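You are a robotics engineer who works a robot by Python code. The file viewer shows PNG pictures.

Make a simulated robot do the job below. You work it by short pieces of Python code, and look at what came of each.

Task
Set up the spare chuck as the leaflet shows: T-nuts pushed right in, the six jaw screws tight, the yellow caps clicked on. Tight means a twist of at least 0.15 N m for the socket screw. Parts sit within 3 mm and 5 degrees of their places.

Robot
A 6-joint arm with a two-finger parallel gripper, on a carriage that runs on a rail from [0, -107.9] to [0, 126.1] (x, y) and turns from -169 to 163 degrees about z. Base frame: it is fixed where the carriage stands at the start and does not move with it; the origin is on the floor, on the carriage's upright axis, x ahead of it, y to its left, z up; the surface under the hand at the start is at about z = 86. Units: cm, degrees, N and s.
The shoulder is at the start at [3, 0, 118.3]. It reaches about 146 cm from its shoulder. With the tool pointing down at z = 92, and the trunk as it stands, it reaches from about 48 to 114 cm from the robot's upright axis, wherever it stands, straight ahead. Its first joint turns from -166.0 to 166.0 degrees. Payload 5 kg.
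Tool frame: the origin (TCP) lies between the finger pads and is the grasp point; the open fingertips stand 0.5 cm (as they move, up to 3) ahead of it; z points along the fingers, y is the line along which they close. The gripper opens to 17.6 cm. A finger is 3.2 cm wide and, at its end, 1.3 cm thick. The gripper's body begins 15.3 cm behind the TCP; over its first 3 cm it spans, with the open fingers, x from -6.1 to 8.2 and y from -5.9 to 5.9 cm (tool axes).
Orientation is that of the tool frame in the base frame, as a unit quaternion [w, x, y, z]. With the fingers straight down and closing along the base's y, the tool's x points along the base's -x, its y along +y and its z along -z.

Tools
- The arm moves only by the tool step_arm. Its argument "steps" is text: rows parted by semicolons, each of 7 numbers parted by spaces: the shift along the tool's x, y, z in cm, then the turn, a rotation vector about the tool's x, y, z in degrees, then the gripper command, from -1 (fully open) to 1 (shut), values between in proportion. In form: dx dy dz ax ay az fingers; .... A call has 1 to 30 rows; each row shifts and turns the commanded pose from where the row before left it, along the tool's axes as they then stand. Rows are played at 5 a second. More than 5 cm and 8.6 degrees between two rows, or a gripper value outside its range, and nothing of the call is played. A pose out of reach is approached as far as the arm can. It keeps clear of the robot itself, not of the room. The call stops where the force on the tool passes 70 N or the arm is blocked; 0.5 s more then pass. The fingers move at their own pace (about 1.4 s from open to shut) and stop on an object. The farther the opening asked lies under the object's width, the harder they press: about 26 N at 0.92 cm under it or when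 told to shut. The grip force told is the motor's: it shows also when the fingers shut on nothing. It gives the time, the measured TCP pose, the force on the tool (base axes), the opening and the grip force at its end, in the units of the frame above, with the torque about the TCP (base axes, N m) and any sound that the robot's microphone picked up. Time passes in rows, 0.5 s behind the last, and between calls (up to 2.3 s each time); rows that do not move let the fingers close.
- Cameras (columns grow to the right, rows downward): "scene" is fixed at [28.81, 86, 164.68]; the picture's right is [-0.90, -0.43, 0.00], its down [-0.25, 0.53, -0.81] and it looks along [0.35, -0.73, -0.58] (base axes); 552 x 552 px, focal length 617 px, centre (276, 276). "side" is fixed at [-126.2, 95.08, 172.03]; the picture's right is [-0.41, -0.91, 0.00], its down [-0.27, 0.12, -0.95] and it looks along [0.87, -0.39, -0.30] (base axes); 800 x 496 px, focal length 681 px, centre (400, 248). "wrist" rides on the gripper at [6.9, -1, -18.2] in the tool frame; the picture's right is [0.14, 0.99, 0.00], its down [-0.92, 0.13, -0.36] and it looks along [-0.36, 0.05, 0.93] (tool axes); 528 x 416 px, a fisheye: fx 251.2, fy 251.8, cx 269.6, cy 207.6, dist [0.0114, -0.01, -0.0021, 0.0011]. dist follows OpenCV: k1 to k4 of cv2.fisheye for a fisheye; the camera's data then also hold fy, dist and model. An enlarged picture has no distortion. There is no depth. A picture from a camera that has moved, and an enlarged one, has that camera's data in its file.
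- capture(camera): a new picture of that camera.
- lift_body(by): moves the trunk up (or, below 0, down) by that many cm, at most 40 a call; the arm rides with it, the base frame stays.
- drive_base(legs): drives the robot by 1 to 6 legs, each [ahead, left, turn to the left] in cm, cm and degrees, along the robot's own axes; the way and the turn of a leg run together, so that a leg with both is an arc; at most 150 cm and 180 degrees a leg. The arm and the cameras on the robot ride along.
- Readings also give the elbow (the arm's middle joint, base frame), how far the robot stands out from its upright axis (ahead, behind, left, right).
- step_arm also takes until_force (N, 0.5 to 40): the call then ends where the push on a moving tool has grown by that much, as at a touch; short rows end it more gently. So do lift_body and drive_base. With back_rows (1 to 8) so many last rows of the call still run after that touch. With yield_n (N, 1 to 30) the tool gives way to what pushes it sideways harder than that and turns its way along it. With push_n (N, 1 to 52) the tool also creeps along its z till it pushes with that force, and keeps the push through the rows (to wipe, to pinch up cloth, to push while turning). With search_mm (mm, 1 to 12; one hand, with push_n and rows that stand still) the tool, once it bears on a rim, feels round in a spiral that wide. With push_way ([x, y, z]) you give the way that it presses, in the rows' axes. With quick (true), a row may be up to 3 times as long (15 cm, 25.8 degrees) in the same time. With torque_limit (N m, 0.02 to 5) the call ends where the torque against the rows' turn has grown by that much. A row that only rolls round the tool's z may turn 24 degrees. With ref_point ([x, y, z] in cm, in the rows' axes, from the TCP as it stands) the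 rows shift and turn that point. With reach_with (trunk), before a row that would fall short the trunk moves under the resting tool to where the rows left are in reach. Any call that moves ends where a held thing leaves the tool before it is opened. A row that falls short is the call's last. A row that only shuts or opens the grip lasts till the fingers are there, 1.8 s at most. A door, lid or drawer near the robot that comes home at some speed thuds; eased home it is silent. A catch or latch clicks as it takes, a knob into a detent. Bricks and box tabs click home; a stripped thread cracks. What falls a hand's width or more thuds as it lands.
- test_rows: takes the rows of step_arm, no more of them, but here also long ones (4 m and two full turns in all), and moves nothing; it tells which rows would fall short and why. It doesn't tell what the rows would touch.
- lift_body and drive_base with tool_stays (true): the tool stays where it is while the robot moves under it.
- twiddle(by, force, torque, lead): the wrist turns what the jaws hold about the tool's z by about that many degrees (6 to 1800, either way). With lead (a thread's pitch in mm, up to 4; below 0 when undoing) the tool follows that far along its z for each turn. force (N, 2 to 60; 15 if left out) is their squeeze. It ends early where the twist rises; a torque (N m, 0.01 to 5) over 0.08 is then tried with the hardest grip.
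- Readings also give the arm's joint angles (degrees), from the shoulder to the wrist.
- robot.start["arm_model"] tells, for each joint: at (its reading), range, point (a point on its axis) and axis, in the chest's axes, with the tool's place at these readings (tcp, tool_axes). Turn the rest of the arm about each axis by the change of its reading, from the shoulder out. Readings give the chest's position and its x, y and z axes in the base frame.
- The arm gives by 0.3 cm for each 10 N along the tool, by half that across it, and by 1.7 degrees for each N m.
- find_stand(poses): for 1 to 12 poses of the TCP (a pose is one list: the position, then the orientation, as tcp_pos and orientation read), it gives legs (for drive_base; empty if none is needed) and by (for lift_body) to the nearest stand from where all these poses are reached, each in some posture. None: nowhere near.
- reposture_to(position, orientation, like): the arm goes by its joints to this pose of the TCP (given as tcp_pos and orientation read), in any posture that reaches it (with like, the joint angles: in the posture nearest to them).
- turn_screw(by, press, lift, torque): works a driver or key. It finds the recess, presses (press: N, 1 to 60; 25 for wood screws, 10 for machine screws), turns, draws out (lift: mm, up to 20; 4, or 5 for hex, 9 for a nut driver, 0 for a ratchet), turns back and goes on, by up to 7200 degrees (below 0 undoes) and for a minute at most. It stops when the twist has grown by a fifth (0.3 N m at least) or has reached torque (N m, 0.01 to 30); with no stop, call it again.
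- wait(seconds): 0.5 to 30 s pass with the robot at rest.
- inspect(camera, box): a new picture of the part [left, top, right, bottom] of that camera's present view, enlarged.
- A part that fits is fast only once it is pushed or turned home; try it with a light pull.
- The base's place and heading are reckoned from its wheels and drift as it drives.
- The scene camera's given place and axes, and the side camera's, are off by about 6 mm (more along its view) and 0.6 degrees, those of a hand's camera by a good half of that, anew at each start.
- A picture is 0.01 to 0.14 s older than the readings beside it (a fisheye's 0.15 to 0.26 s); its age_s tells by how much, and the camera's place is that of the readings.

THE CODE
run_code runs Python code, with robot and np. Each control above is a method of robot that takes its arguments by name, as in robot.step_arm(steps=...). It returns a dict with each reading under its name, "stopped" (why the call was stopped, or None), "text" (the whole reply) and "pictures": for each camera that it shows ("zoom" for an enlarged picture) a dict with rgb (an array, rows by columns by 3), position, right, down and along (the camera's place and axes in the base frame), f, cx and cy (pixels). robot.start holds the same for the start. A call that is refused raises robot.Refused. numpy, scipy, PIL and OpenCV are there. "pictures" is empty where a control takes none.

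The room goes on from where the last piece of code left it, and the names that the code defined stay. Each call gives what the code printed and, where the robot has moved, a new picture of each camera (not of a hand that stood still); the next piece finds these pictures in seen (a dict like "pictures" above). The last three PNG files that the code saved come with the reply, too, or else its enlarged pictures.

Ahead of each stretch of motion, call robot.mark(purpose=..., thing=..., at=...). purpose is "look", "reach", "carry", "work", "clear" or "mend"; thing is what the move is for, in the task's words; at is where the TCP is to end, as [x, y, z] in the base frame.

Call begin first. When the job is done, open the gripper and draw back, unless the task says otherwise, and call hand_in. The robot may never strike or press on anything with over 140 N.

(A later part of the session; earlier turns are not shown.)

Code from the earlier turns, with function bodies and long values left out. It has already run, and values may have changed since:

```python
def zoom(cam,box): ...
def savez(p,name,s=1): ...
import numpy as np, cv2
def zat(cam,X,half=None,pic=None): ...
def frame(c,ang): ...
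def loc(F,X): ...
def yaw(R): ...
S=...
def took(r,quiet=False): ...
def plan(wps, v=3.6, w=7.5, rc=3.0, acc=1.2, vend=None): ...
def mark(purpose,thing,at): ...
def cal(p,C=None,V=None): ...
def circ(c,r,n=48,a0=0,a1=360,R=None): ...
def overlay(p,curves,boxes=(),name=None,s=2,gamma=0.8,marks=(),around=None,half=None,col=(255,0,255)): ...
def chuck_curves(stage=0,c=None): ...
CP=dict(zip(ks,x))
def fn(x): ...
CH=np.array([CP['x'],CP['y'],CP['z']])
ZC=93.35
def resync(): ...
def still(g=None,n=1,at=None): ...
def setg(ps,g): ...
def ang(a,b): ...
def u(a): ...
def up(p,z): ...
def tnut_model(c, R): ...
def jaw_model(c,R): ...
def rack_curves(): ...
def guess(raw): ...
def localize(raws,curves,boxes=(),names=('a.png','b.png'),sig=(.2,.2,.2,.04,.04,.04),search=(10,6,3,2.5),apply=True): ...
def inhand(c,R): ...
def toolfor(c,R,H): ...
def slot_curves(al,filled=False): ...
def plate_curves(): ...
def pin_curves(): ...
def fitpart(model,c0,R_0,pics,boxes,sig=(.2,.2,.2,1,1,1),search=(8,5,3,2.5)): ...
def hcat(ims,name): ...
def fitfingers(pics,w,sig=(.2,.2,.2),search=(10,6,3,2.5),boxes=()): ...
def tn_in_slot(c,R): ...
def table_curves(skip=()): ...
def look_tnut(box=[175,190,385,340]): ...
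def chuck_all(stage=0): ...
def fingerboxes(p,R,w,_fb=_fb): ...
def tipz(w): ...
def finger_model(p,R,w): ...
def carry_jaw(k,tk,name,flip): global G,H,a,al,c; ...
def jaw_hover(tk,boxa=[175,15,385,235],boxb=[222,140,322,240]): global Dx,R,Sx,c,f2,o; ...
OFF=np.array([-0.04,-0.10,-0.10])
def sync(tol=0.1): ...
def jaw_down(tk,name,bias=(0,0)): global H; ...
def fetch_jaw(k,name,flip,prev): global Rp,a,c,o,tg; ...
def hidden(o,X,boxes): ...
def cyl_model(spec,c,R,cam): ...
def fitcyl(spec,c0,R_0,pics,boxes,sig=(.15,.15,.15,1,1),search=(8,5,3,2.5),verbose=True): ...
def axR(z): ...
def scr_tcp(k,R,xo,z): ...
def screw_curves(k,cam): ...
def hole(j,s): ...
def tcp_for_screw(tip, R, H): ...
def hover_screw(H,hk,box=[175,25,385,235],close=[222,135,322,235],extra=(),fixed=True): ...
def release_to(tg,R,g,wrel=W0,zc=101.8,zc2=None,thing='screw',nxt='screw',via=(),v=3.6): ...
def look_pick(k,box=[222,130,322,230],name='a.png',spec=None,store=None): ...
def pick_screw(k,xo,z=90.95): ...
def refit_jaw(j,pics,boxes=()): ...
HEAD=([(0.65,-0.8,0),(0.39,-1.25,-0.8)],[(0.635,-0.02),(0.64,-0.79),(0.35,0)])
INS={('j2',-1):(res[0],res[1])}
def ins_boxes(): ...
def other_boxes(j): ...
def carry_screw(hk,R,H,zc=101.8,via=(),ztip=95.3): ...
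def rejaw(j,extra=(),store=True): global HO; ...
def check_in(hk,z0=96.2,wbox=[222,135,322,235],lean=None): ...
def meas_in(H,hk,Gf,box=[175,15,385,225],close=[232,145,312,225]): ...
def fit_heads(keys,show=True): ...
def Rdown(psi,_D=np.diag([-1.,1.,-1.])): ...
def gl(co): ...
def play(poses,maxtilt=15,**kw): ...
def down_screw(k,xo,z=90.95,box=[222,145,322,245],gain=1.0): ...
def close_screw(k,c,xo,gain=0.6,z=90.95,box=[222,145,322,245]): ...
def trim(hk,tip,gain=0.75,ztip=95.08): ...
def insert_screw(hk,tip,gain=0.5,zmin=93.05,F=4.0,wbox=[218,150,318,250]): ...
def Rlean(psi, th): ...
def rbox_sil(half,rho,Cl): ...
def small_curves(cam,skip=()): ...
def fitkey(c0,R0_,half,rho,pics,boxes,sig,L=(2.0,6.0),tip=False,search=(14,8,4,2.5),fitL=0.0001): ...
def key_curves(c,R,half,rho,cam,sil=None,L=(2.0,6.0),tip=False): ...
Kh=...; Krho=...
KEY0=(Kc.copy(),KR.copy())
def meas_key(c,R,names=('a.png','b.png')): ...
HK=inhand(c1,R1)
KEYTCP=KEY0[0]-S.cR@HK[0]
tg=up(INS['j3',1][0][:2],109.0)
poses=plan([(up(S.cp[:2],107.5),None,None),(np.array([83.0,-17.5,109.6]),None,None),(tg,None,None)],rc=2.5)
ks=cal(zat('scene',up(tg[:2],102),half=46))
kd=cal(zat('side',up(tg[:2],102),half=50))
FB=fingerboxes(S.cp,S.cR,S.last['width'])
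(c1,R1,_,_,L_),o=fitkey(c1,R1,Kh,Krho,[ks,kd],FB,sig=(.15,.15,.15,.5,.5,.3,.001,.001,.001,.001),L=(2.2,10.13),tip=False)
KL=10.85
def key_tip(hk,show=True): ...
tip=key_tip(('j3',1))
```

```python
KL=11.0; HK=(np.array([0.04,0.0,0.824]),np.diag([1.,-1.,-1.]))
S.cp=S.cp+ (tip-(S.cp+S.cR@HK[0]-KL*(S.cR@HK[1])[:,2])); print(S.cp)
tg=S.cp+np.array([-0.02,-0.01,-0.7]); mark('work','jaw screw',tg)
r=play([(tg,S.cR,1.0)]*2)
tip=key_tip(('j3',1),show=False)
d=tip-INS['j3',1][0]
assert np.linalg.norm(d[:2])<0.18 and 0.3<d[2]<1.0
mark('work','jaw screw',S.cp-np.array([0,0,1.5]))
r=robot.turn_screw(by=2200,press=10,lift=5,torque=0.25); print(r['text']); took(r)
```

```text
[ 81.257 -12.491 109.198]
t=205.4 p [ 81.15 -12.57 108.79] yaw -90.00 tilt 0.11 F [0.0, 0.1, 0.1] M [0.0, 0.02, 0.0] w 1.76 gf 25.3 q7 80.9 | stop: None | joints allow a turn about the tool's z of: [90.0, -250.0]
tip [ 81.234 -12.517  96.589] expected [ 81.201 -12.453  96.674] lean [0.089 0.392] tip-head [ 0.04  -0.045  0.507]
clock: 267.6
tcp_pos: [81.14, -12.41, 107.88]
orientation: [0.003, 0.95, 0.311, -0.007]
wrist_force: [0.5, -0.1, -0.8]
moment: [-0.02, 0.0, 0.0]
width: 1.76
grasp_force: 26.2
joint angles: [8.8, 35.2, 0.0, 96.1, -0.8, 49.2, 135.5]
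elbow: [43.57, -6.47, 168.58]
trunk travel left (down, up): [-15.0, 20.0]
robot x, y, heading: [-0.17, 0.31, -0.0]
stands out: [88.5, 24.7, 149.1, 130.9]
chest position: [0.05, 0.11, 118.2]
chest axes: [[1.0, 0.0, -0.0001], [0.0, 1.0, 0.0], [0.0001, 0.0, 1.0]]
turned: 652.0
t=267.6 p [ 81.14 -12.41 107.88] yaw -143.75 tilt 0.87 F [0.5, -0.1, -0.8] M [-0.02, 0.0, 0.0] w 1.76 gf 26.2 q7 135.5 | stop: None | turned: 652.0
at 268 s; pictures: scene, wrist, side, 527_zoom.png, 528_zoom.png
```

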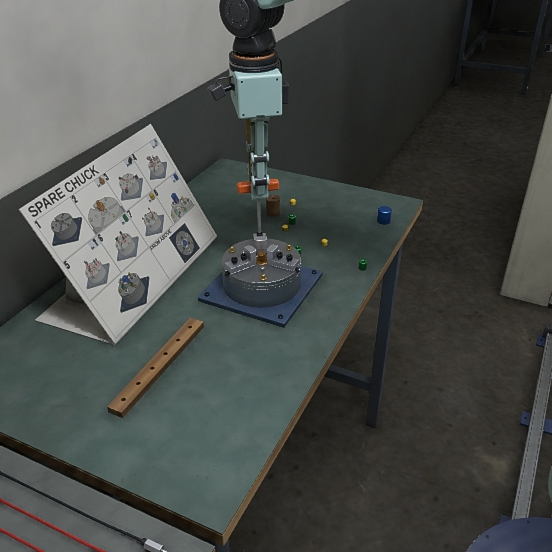

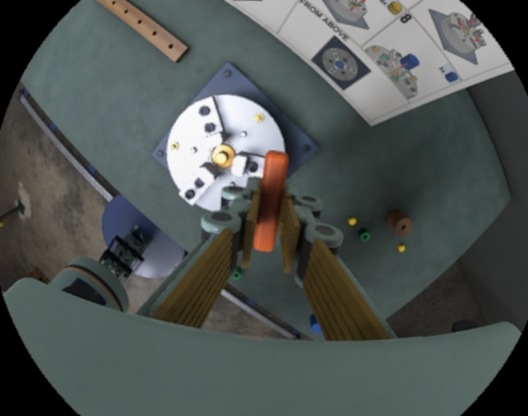

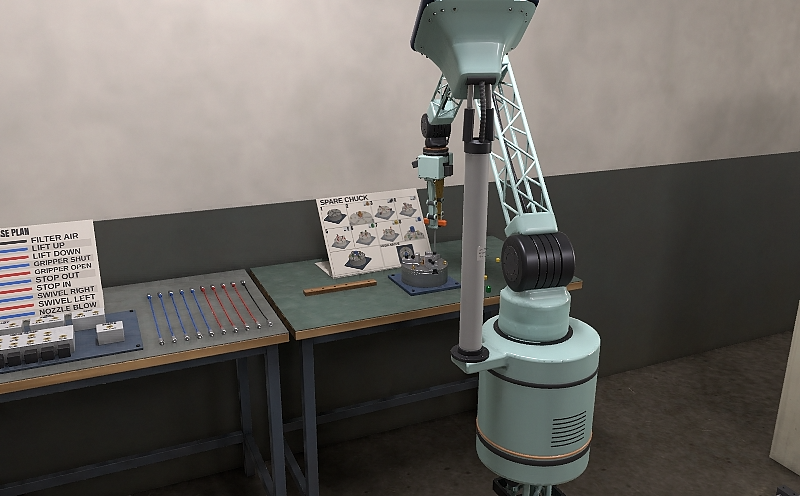

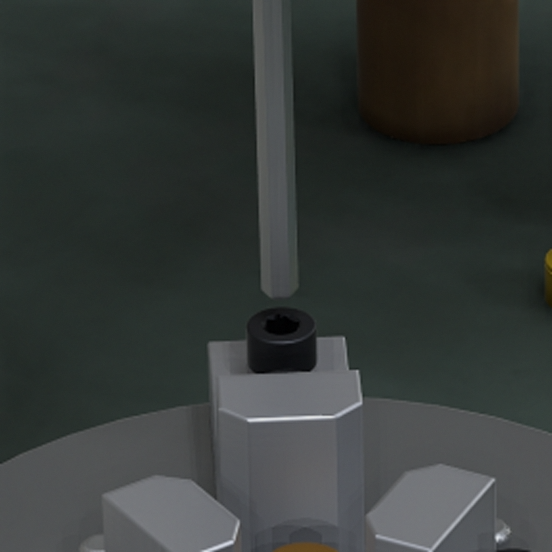

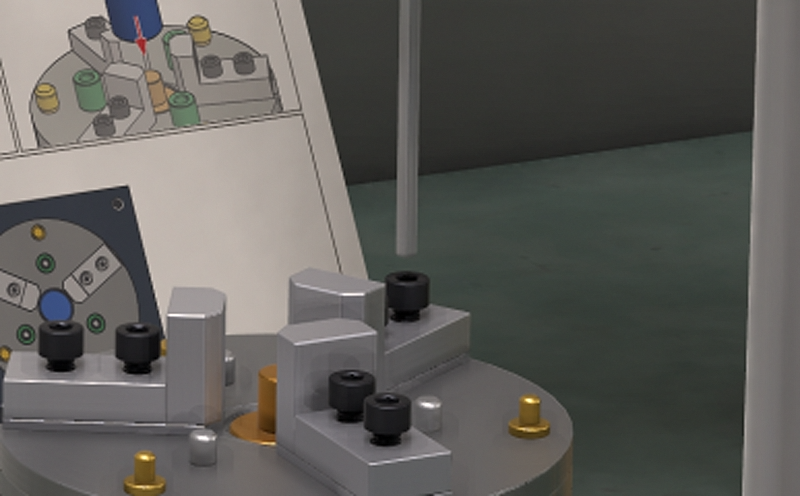

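```python
S.cp=S.p+OFF; S.cR=S.R.copy(); S.g=1.0
savez(zat('scene',up(INS['j3',1][0][:2],96),half=14),'b.png',1.5); savez(zat('side',up(INS['j3',1][0][:2],96),half=20),'c.png',1.5)
c1,R1=meas_key(S.cp+S.cR@HK[0],S.cR@HK[1])
fit_heads([('j3',1)],show=False)
print(S.cp+S.cR@np.array([0.04,0,11.824]))
```

```text
fit n=81 inl=0.83 med=0.42px x [ 0.017  0.008  0.008  0.724  0.057 -0.091 -0.     0.001 -0.    -0.     0.   ] sd [0.005 0.005 0.02  0.207 0.269 0.039 0.001 0.001 0.001 0.001 0.   ]
key in hand [0.058 0.003 0.816] [ 1.     0.001 -0.007] [-0.007  0.011 -1.   ]
('j3', 1) [ 81.202 -12.571  95.889] [ 6.457 -0.035 95.889]
[ 80.997 -12.605  95.957]
at 268 s; pictures: b.png, c.png, a.png
```

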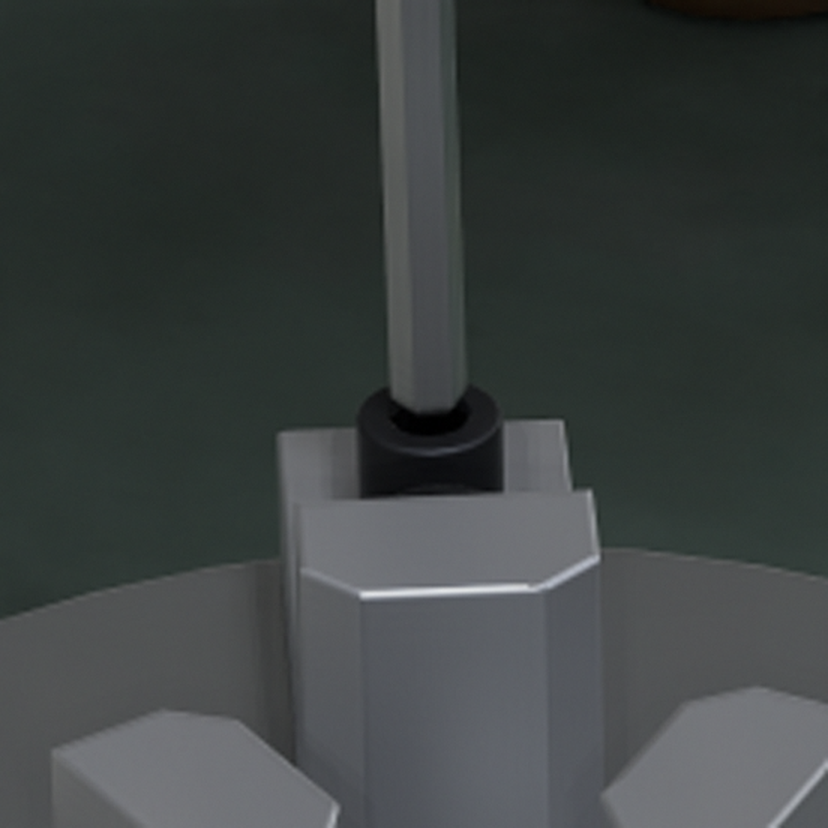

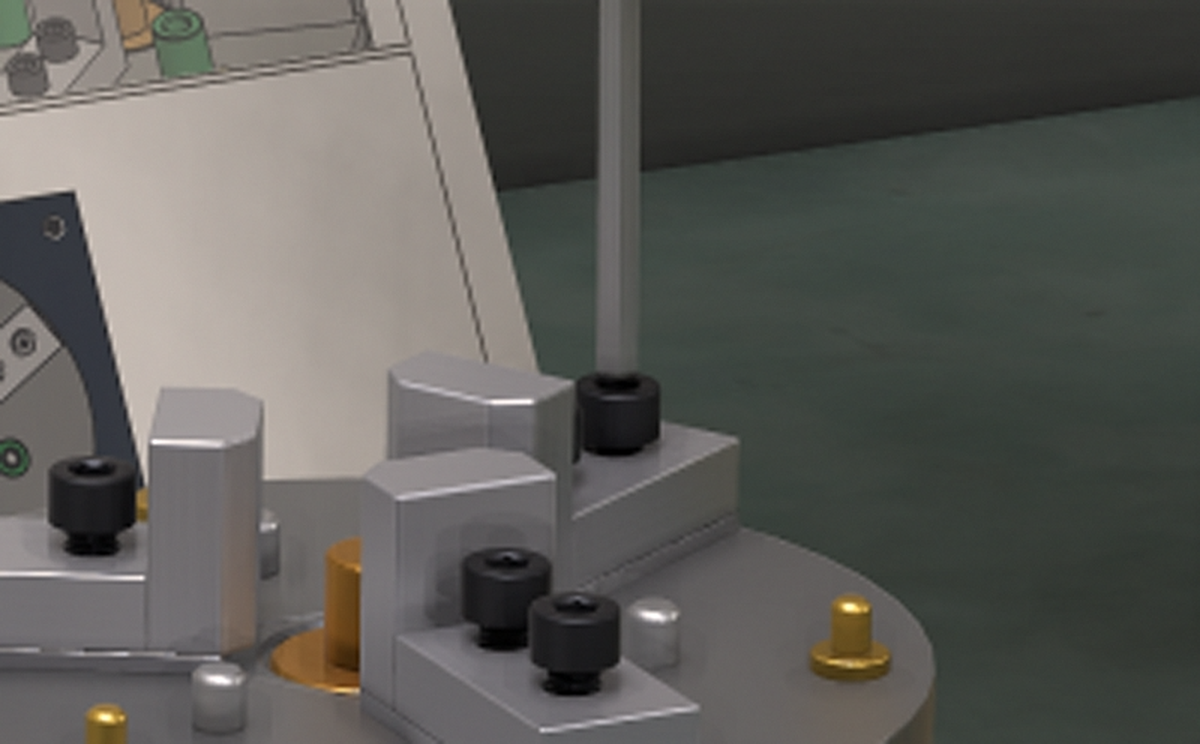

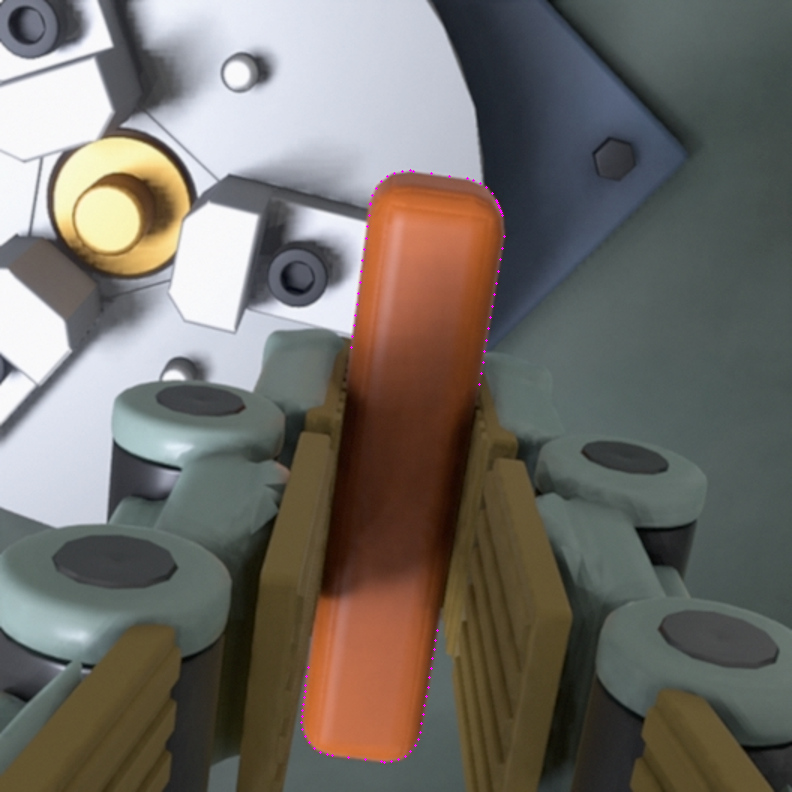

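```python
import time
TK=np.array([0.05,0.0,11.824]); HK=(np.array([0.05,0.0,0.82]),np.diag([1.,-1.,-1.]))
def after_turn(r):
    took(r); S.cp=S.p+OFF; S.cR=S.R.copy(); S.g=1.0
def key_over(hk,tipnow,h=0.5,psi=None,bias=0.04,via=None):
    """stand the key upright with its tip h over screw hk"""
    R=Rdown(yaw(S.cR) if psi is None else psi)
    t_est=S.cp+S.cR@TK; S.cp=S.cp+(tipnow-t_est)
    c=INS[hk][0]; inw=(up(CH,0)-up(c[:2],0)); inw/=np.linalg.norm(inw)
    tg=c+np.array([0,0,h])+bias*inw-R@TK
    mark('work','jaw screw',tg)
    wps=[]
    if via is not None: wps=[(up(S.cp[:2],via+TK[2]),None,None),(up(tg[:2],via+TK[2]),R,None)]
    poses=plan(wps+[(tg,R,None)],rc=1.0)
    return play(poses+still(n=2,at=poses[-1]))
tip=key_tip(('j3',1),show=False)
r=key_over(('j3',1),tip)
tip=key_tip(('j3',1))
```

```text
tip [ 81.221 -12.599  96.042] expected [ 81.005 -12.599  95.961] lean [0.443 0.478] tip-head [ 0.019 -0.028  0.153]
t=268.3 p [ 81.   -12.48 108.14] yaw -143.89 tilt 0.46 F [0.4, -0.6, -1.0] M [0.03, -0.02, 0.02] w 1.76 gf 25.7 q7 135.0 | stop: None | mean force: [0.12, 0.13, -0.6] joints allow a turn about the tool's z of: [30.0, -300.0]
tip [ 81.162 -12.528  96.32 ] expected [ 81.182 -12.537  96.393] lean [-0.222  0.328] tip-head [-0.04   0.043  0.431]
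at 268 s; pictures: scene, wrist, side, b.png, c.png
```

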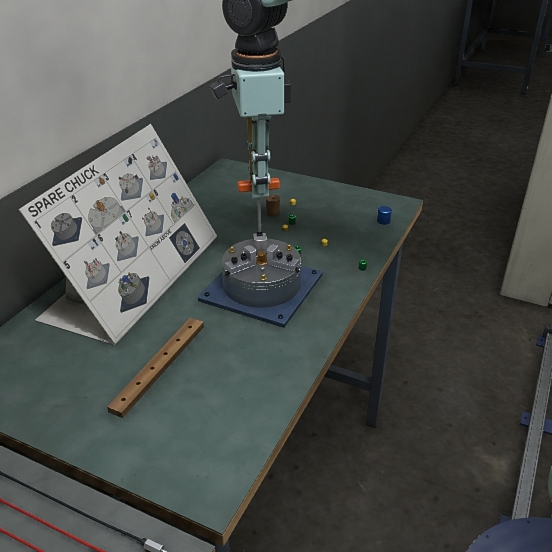

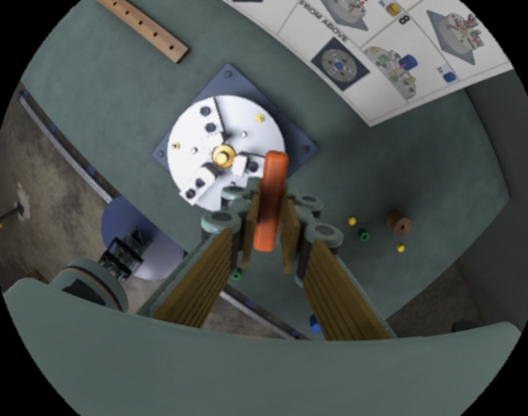

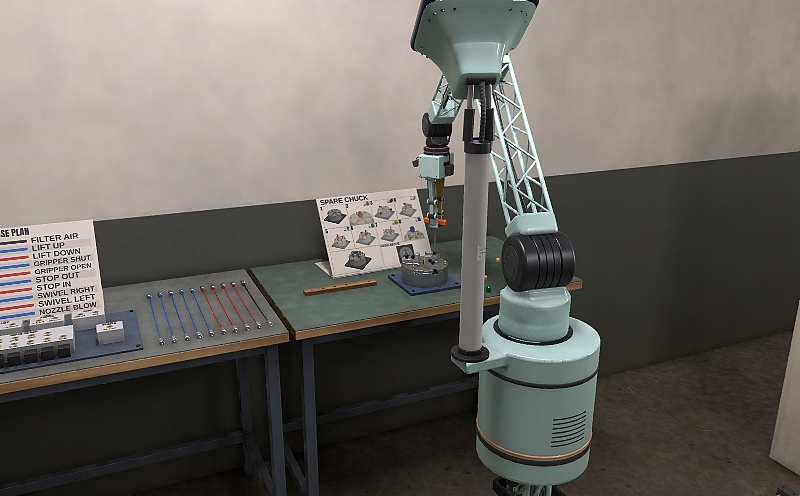

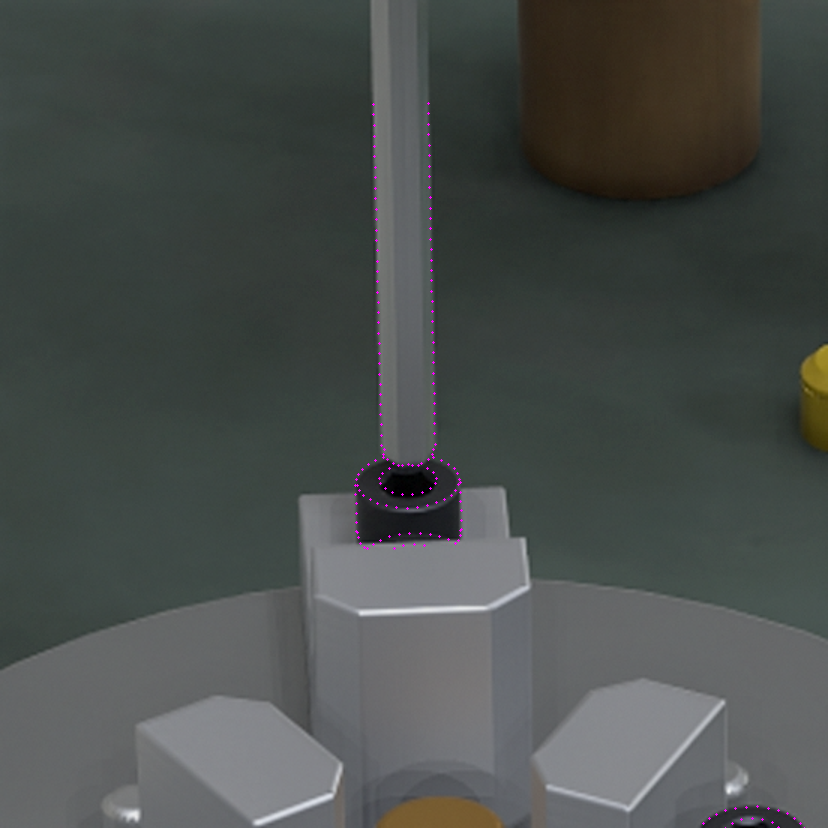

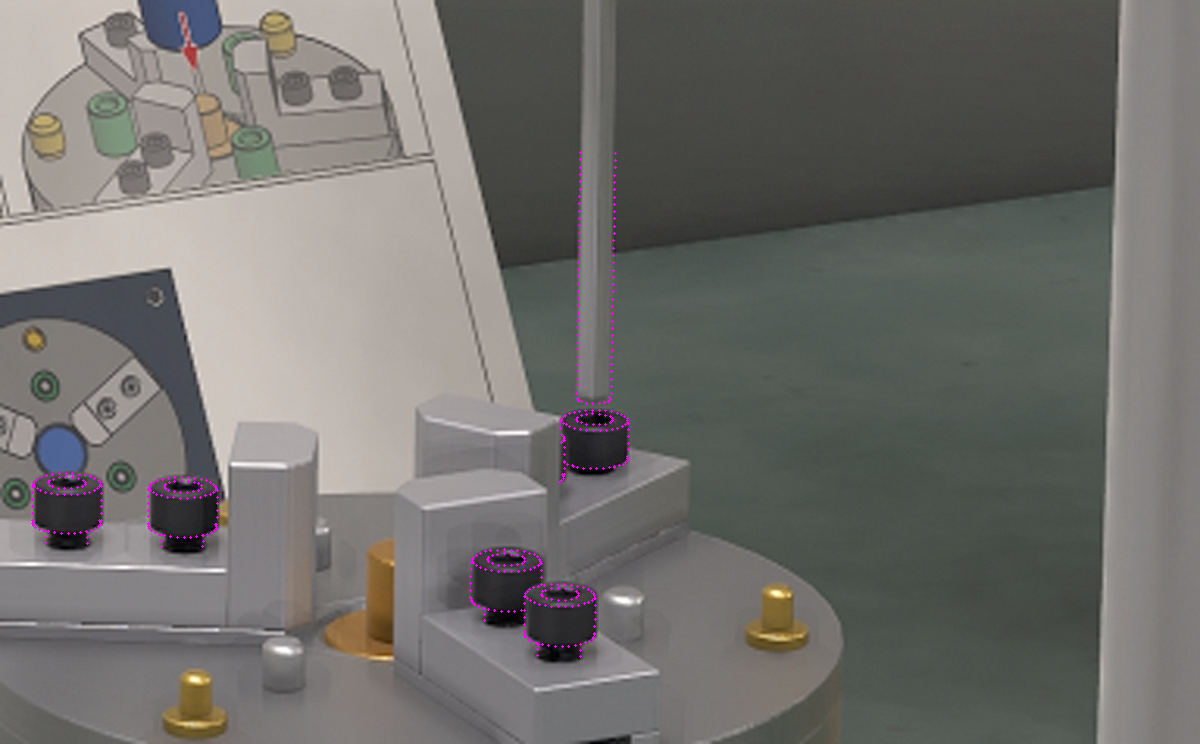

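```python
def drive(hk,by=2200,torque=0.25):
    mark('work','jaw screw',up(INS[hk][0][:2],95.3)-S.cR@TK)
    t=time.time(); r=robot.turn_screw(by=by,press=10,lift=5,torque=torque); after_turn(r)
    print('\n'.join(l for l in r['text'].split('\n') if not l.startswith(('chest','stands','robot x','trunk','elbow','orientation'))),'\nwall',time.time()-t)
    c=INS[hk][0]
    savez(zat('scene',up(c[:2],96),half=14),'b.png',1.5); savez(zat('side',up(c[:2],96),half=20),'c.png',1.5)
    return r
r=drive(('j3',1))
```

```text
t=317.0 p [ 81.14 -12.4  107.74] yaw -144.36 tilt 0.87 F [-0.2, -0.6, -0.6] M [-0.01, -0.01, 0.03] w 1.76 gf 25.7 q7 136.2 | stop: None | turned: 664.0
clock: 317.0
tcp_pos: [81.14, -12.4, 107.74]
wrist_force: [-0.2, -0.6, -0.6]
moment: [-0.01, -0.01, 0.03]
width: 1.76
grasp_force: 25.7
joint angles: [8.7, 35.3, 0.0, 96.1, -0.9, 49.2, 136.2]
turned: 664.0 
wall 59.27144646644592
at 317 s; pictures: scene, wrist, side, b.png, c.png
```

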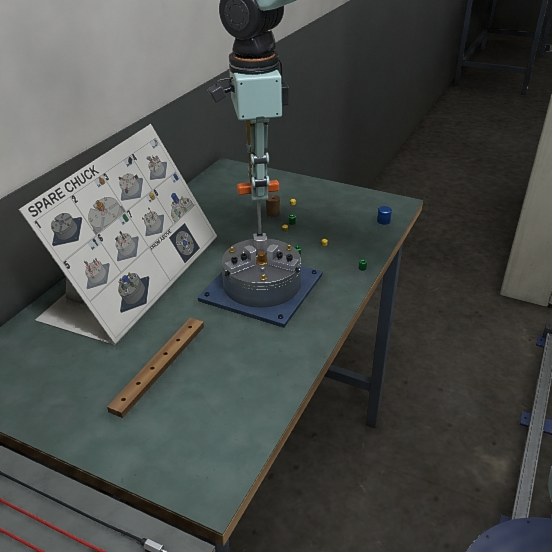

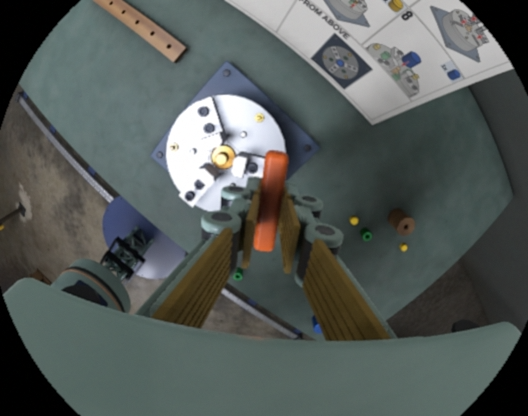

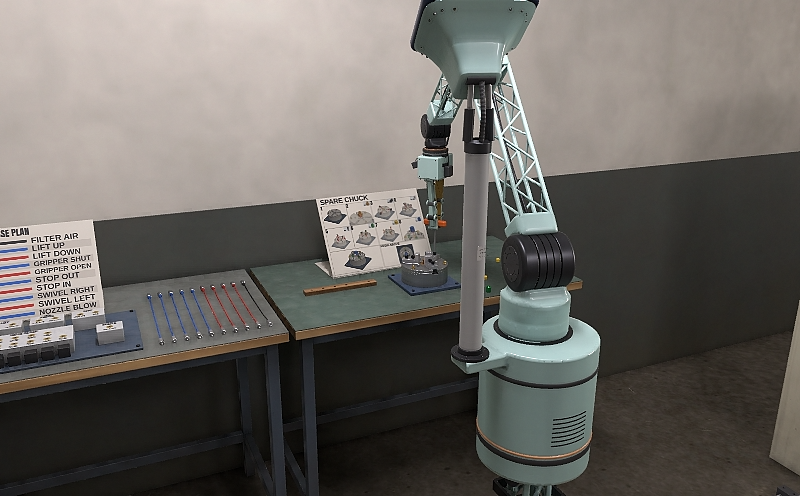

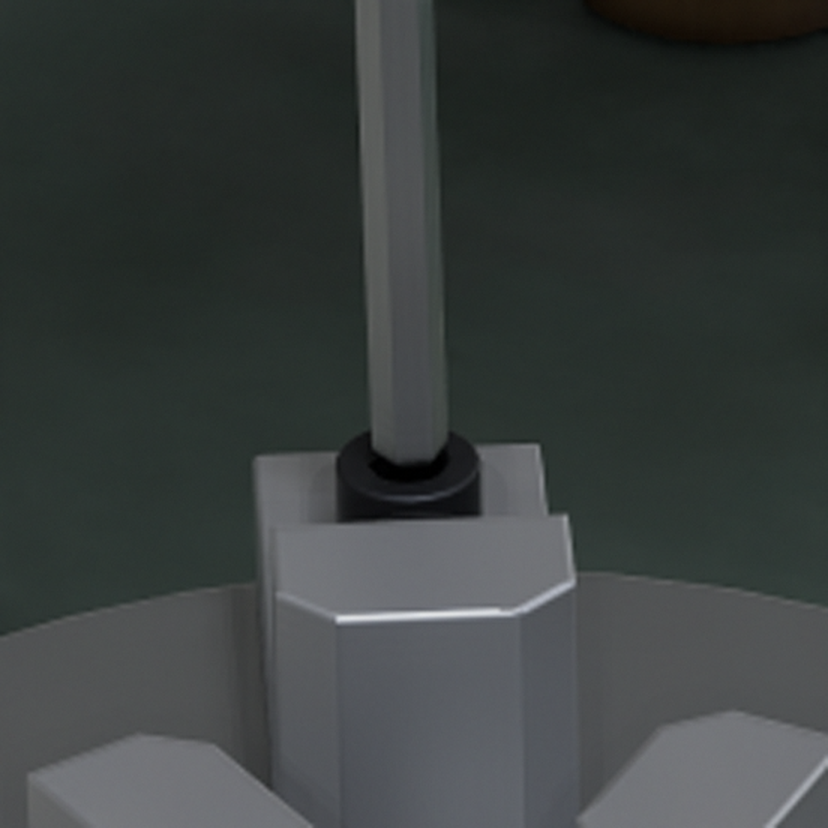

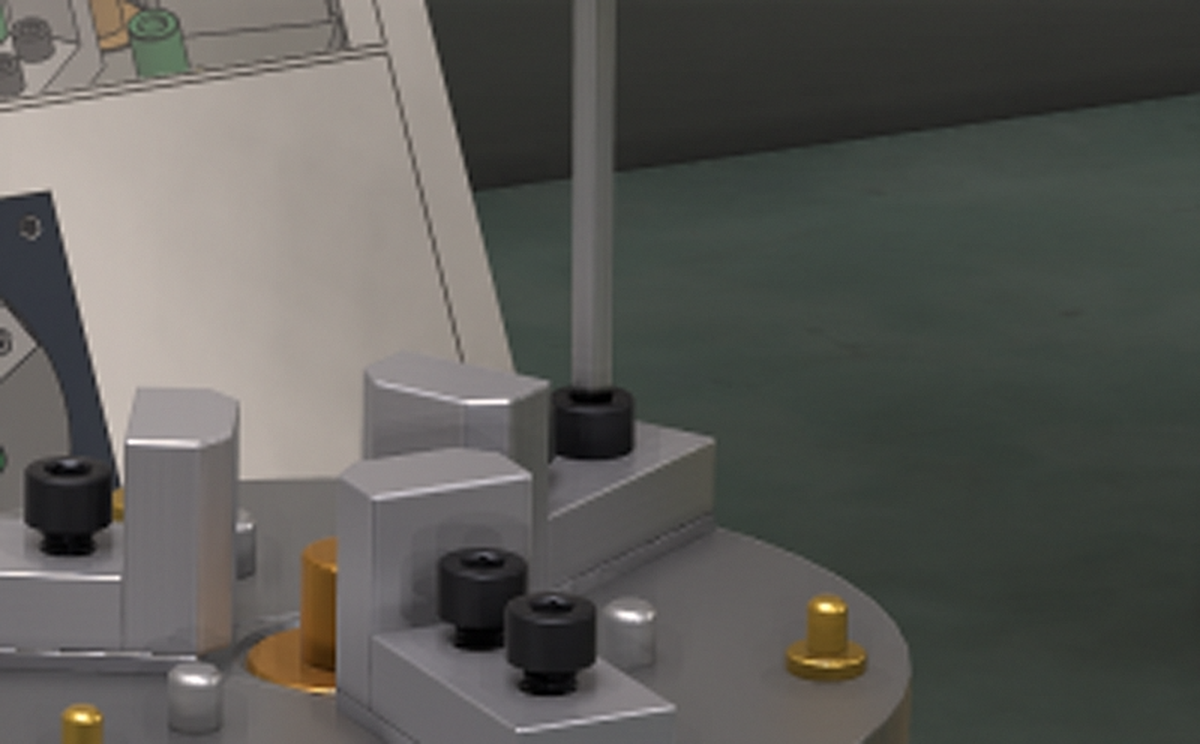

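```python
def key_boxes():
    c,R=S.cp+S.cR@HK[0],S.cR@HK[1]
    return [(c,R,[4.4,1.0,1.1])]+cyl_model(([(0.4,-11.0,-1.0)],[]),c,R,S.cp)[1]
def wrist_heads(keys,box=None,apply=False):
    """screw heads from the wrist picture, located against the chuck"""
    pw=robot.capture(camera='wrist')['pictures']['wrist']; g0=guess(zoom('wrist',[164,104,364,304]))
    d=up(CH,93.4)-g0['position']; Rw=np.array([pw['right'],pw['down'],pw['along']]); v=Rw@d
    th=np.arctan2(np.hypot(v[0],v[1]),v[2]); uu=269.6+251.2*th*v[0]/np.hypot(v[0],v[1]); vv=207.6+251.8*th*v[1]/np.hypot(v[0],v[1])
    h=int(251*9.5/np.linalg.norm(d)); w1=zoom('wrist',[int(uu-h),int(max(0,vv-h)),int(uu+h),int(max(0,vv-h))+2*h])
    cur,bx=chuck_all(); cur=chuck_curves(3)+[circ(up(CH,ZC),1.6,40)]+pin_curves()
    keep=(S.cp.copy(),S.cR.copy(),S.off.copy())
    out=localize([w1],cur,bx+key_boxes()+ins_boxes(),names=(None,),search=(14,8,4,2.5))
    FB=fingerboxes(S.cp,S.cR,S.last['width'])+key_boxes(); Ls=[]
    for hk in keys:
        others=[b for k,(c_,R_) in INS.items() if k!=hk for b in cyl_model(HEAD,c_,R_,np.array([0,0,200.]))[1]]
        rr=fitcyl(HEAD,INS[hk][0],np.eye(3),out,FB+bx+others,sig=(.1,.1,.005,.05,.05),verbose=False); Ls+=rr[2][0][1]
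        a_=CP['a']+{'j2':60,'j1':180,'j3':-60}[hk[0]]; print(hk,'wrist',rr[0],loc(frame(up(CH,0),a_),rr[0]))
        if apply: INS[hk]=(rr[0],np.eye(3))
    overlay(out[0],cur+Ls,FB+bx,name='a.png',s=2)
    S.cp,S.cR,S.off=keep
fit_heads([('j3',1)],show=False)
wrist_heads([('j3',-1),('j1',-1),('j1',1),('j2',-1),('j2',1)])
```

```text
('j3', 1) [ 81.145 -12.503  95.716] [ 6.37  -0.05  95.716]
fit n=197 inl=0.71 med=0.47px x [ 0.078 -0.004 -0.222  0.007  0.009 -0.068] sd [0.022 0.022 0.016 0.038 0.038 0.03 ]
pose [ 81.178 -12.504 107.418] was [ 81.1  -12.5  107.64] off to reading [ 0.038 -0.104 -0.322] yaw -144.42 tilt [-0.668 -0.509]
('j3', -1) wrist [ 80.076 -10.644  96.099] [ 4.225 -0.042 96.099]
('j1', -1) wrist [73.8   -6.983 96.097] [ 4.193  0.007 96.097]
('j1', 1) wrist [71.608 -6.987 96.1  ] [ 6.385  0.006 96.1  ]
('j2', -1) wrist [80.092 -3.337 96.109] [ 4.194 -0.01  96.109]
('j2', 1) wrist [81.193 -1.427 96.101] [ 6.398 -0.013 96.101]
at 317 s; pictures: a.png
```

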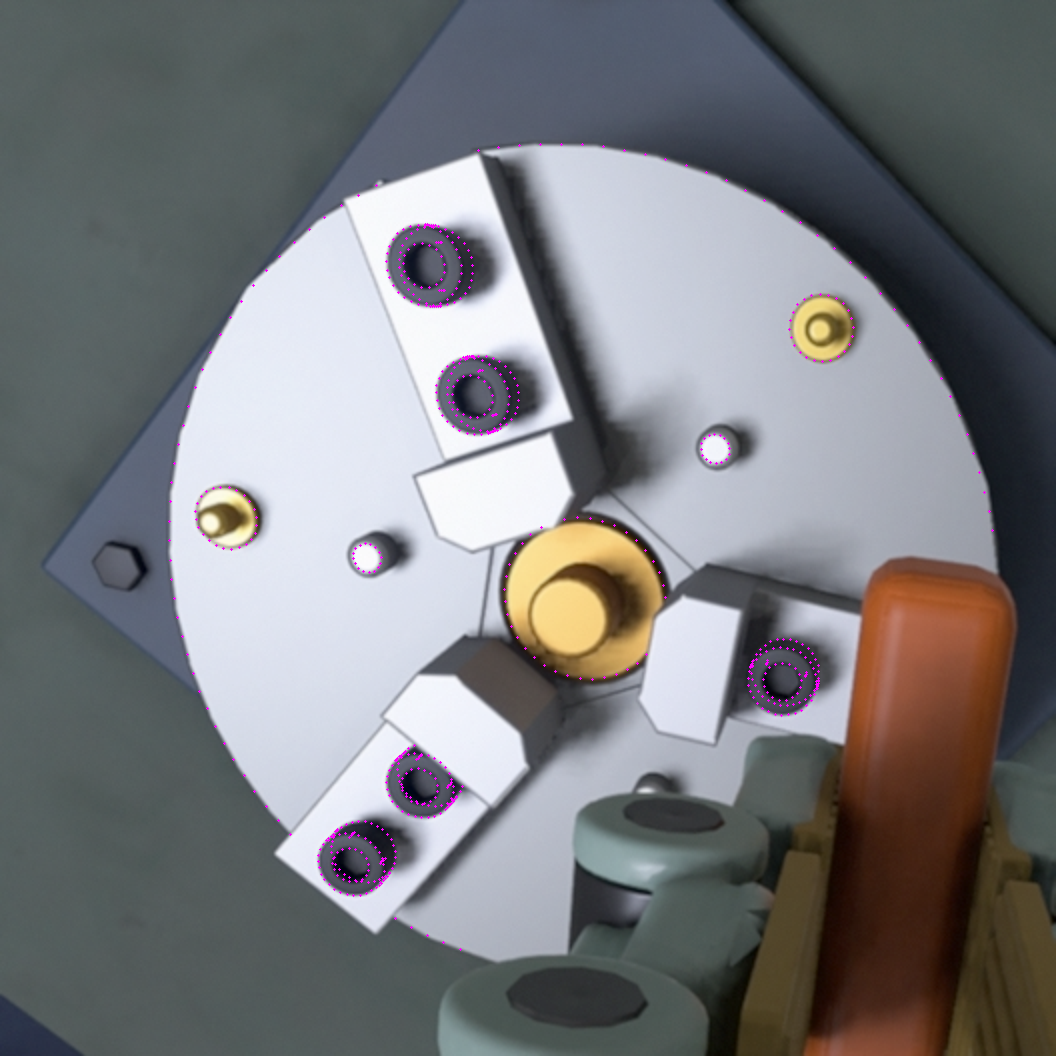

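```python
def again(hk,by=2200,torque=0.25,tol=0.17):
    tip=key_tip(hk,show=False); key_over(hk,tip)
    tip=key_tip(hk,show=False); d=tip-INS[hk][0]
    if not(np.linalg.norm(d[:2])<tol and 0.28<d[2]<1.0): print('NOT ALIGNED',d); return None
    return drive(hk,by,torque)
r=again(('j3',1))
```

```text
tip [ 81.141 -12.532  95.782] expected [ 81.005 -12.589  95.821] lean [0.495 0.383] tip-head [-0.004 -0.028  0.065]
t=317.7 p [ 80.93 -12.7  108.08] yaw -144.47 tilt 0.51 F [0.4, 0.2, -0.1] M [-0.06, 0.01, -0.01] w 1.76 gf 25.1 q7 134.6 | stop: None | mean force: [-0.6, -0.06, -0.54] joints allow a turn about the tool's z of: [30.0, -300.0]
tip [ 81.1   -12.602  96.179] expected [ 81.126 -12.469  96.22 ] lean [-0.596  0.035] tip-head [-0.045 -0.098  0.462]
t=339.1 p [ 81.27 -12.57 107.04] yaw -90.81 tilt 1.24 F [0.5, -0.4, 1.2] M [-0.01, 0.02, -0.01] w 1.76 gf 25.9 q7 83.4 | stop: the twist has grown | turned: 117.0 stopped: the twist has grown
clock: 339.1
tcp_pos: [81.27, -12.57, 107.04]
wrist_force: [0.5, -0.4, 1.2]
moment: [-0.01, 0.02, -0.01]
width: 1.76
grasp_force: 25.9
joint angles: [8.6, 35.3, 0.0, 97.2, -1.6, 47.1, 83.4]
turned: 117.0
stopped: the twist has grown 
wall 24.75874924659729
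at 339 s; pictures: scene, wrist, side, b.png, c.png
```

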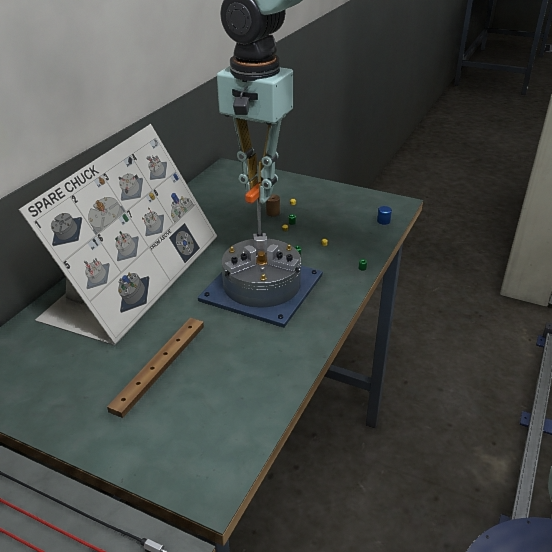

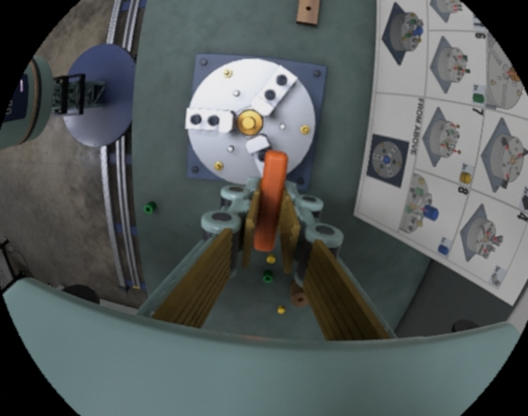

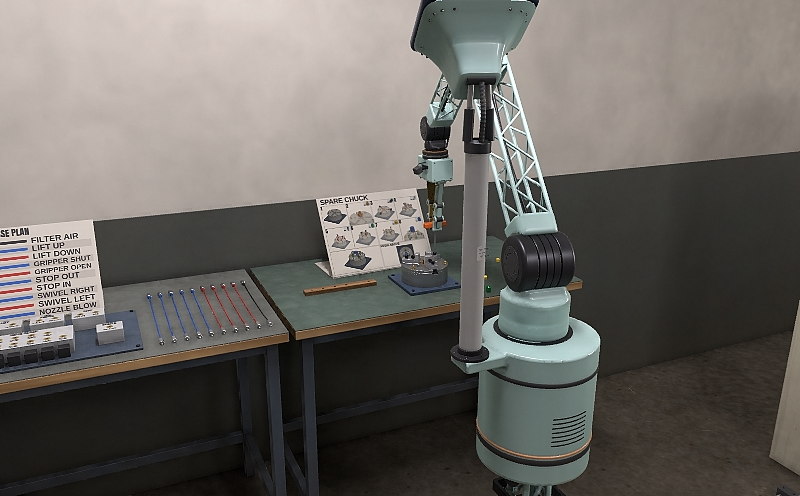

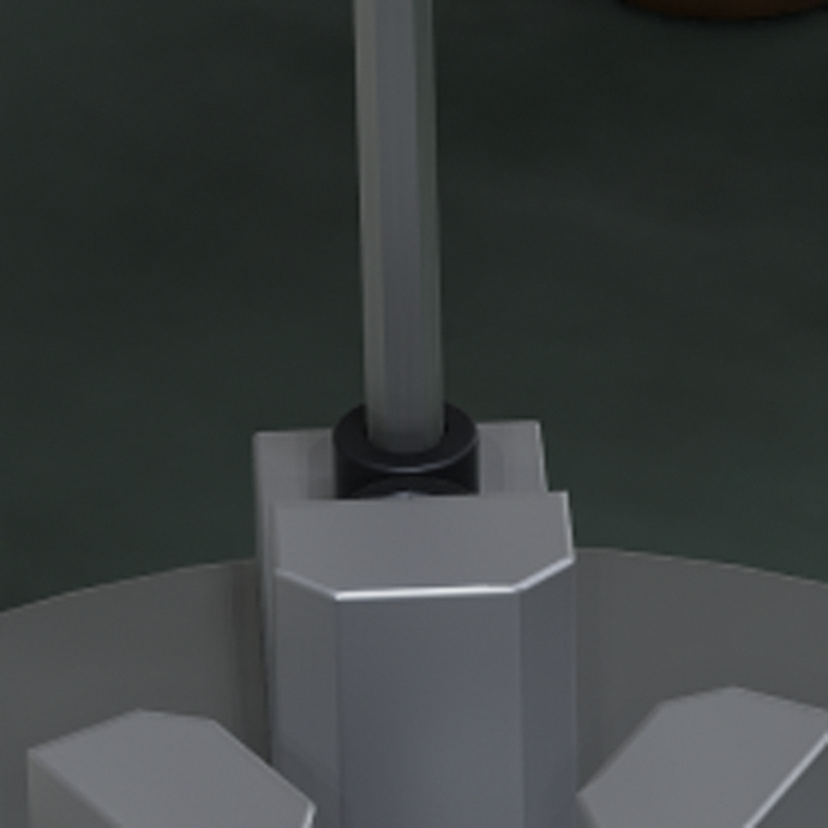

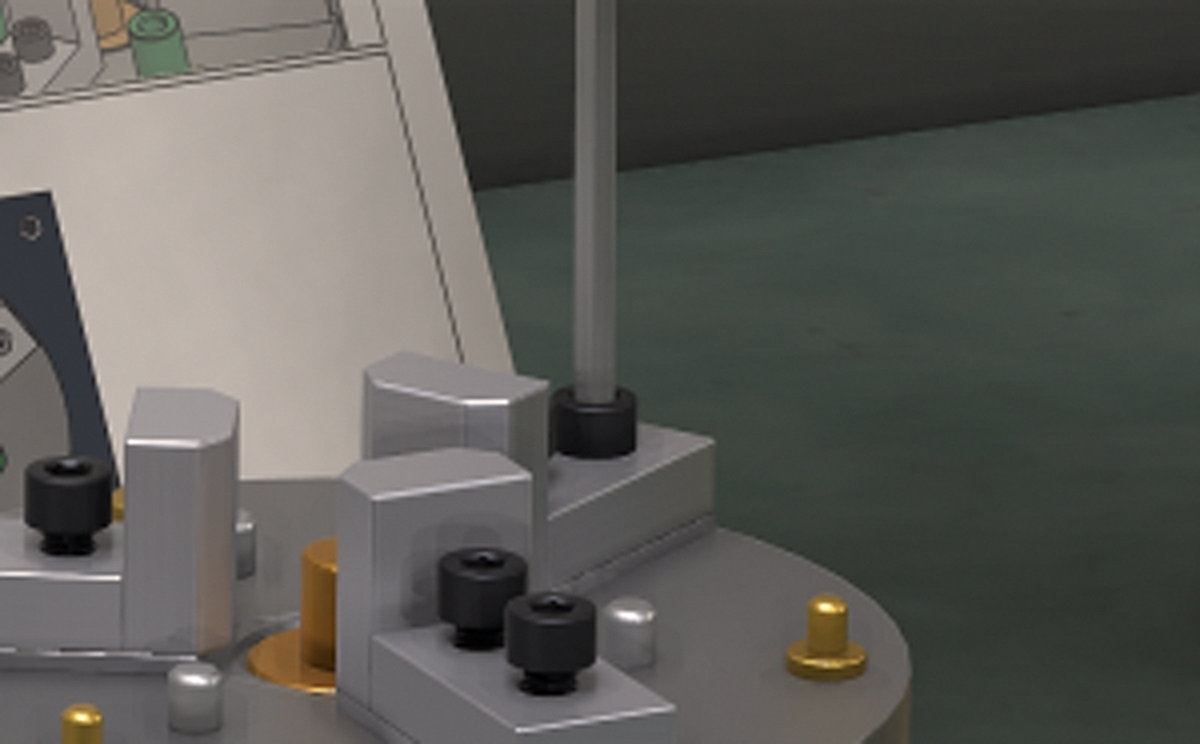

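```python
def twist_check(lim=0.2,step=1.5,n=14):
    mark('work','jaw screw',S.cp); y0=yaw(S.R); q0=S.last['joint angles'][-1]
    r=robot.step_arm(steps='; '.join(['0 0 0 0 0 %g 1'%step]*n),torque_limit=lim); after_turn(r)
    print('turned',r['joint angles'][-1]-q0,'moment',r['moment'],r['stopped']); return r
r=twist_check()
print(r['text'])
```

```text
t=340.1 p [ 81.26 -12.62 107.04] yaw -93.32 tilt 1.15 F [-0.3, 0.8, -0.4] M [-0.02, 0.02, 0.0] w 1.76 gf 25.1 q7 85.5 | stop: stopped in row 4: the torque grew by the amount asked; the commanded pose is now the measured one | joints allow a turn about the tool's z of: [80.0, -250.0] stopped in row 4: the torque grew by the amount asked; the commanded pose is now the measured one
turned 2.0999999999999943 moment [-0.02, 0.02, 0.0] stopped in row 4: the torque grew by the amount asked; the commanded pose is now the measured one
clock: 340.1
tcp_pos: [81.26, -12.62, 107.04]
orientation: [0.008, 0.727, 0.686, -0.006]
wrist_force: [-0.3, 0.8, -0.4]
moment: [-0.02, 0.02, 0.0]
width: 1.76
grasp_force: 25.1
joint angles: [8.7, 35.3, 0.0, 97.2, -1.3, 47.1, 85.5]
elbow: [43.72, -6.17, 168.76]
joints allow a turn about the tool's z of: [80.0, -250.0]
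trunk travel left (down, up): [-15.0, 20.0]
robot x, y, heading: [-0.17, 0.31, -0.0]
stands out: [87.2, 24.7, 149.1, 130.9]
chest position: [0.04, 0.12, 118.2]
chest axes: [[1.0, 0.0001, 0.0], [-0.0001, 1.0, -0.0001], [0.0, 0.0001, 1.0]]
stopped in row 4: the torque grew by the amount asked; the commanded pose is now the measured one
at 340 s; pictures: scene, wrist, side
```

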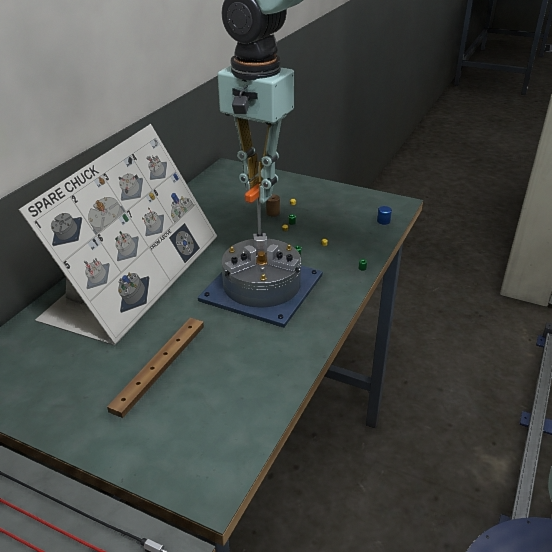

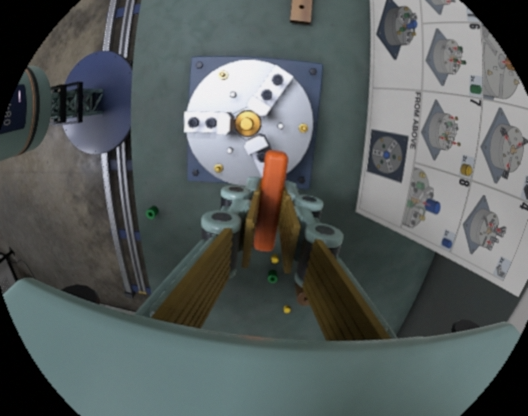

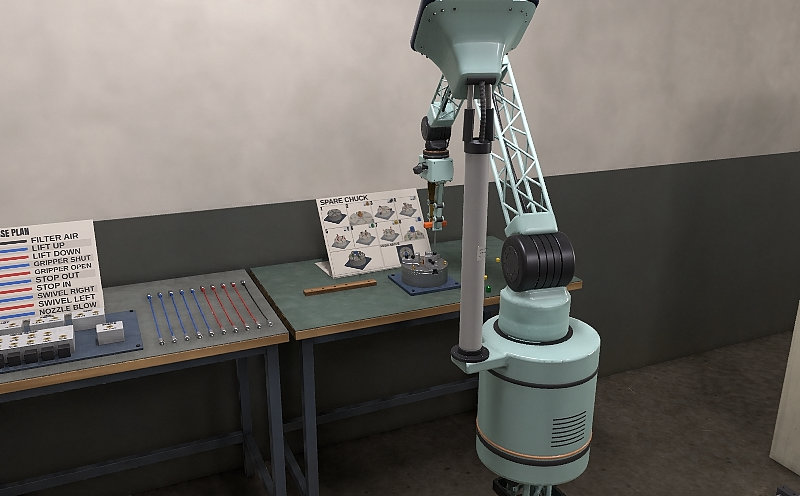

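```python
TIGHT=[('j3',1)]
INS['j3',1]=(up(INS['j3',1][0][:2],95.68),np.eye(3)); INS['j3',-1]=(np.array([80.07,-10.63,96.13]),np.eye(3))
def next_screw(frm,hk,via=96.75,psi=None):
    t=S.cp+S.cR@TK; print('tip est',t,'head',INS[frm][0])
    tipnow=up(INS[frm][0][:2],t[2]); S.cp=S.cp+(tipnow-t)
    R=Rdown(yaw(S.cR) if psi is None else psi)
    c=INS[hk][0]; inw=(up(CH,0)-up(c[:2],0)); inw/=np.linalg.norm(inw)
    tg=c+np.array([0,0,0.55])+0.03*inw-R@TK
    mark('reach','jaw screw',tg)
    p1=S.cp-S.cR[:,2]*(via-t[2])
    wps=[(p1,None,None)]
    if via-(c[2]+0.55)>0.3: wps+=[(up(tg[:2],p1[2]),R,None)]
    poses=plan(wps+[(tg,R,None)],rc=0.7,v=2.5)
    print([tuple((q[0]+q[1]@TK).round(2).tolist()) for q in poses])
    r=play(poses+still(n=2,at=poses[-1]))
    return key_tip(hk)
tip=next_screw(('j3',1),('j3',-1))
```

```text
tip est [ 81.25  -12.905  95.117] head [ 81.145 -12.503  95.68 ]
[(81.14, -12.49, 95.92), (80.51, -11.38, 96.71), (80.06, -10.6, 96.68)]
t=341.4 p [ 80.03 -11.04 108.58] yaw -93.16 tilt 0.36 F [0.5, 0.0, -1.3] M [-0.02, -0.03, 0.03] w 1.76 gf 25.6 q7 84.7 | stop: None | mean force: [0.04, 0.35, -0.33] joints allow a turn about the tool's z of: [80.0, -250.0]
tip [ 79.807 -10.349  96.79 ] expected [ 80.055 -10.604  96.684] lean [-0.126 -0.025] tip-head [-0.263  0.281  0.66 ]
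at 341 s; pictures: scene, wrist, side, b.png, c.png
```

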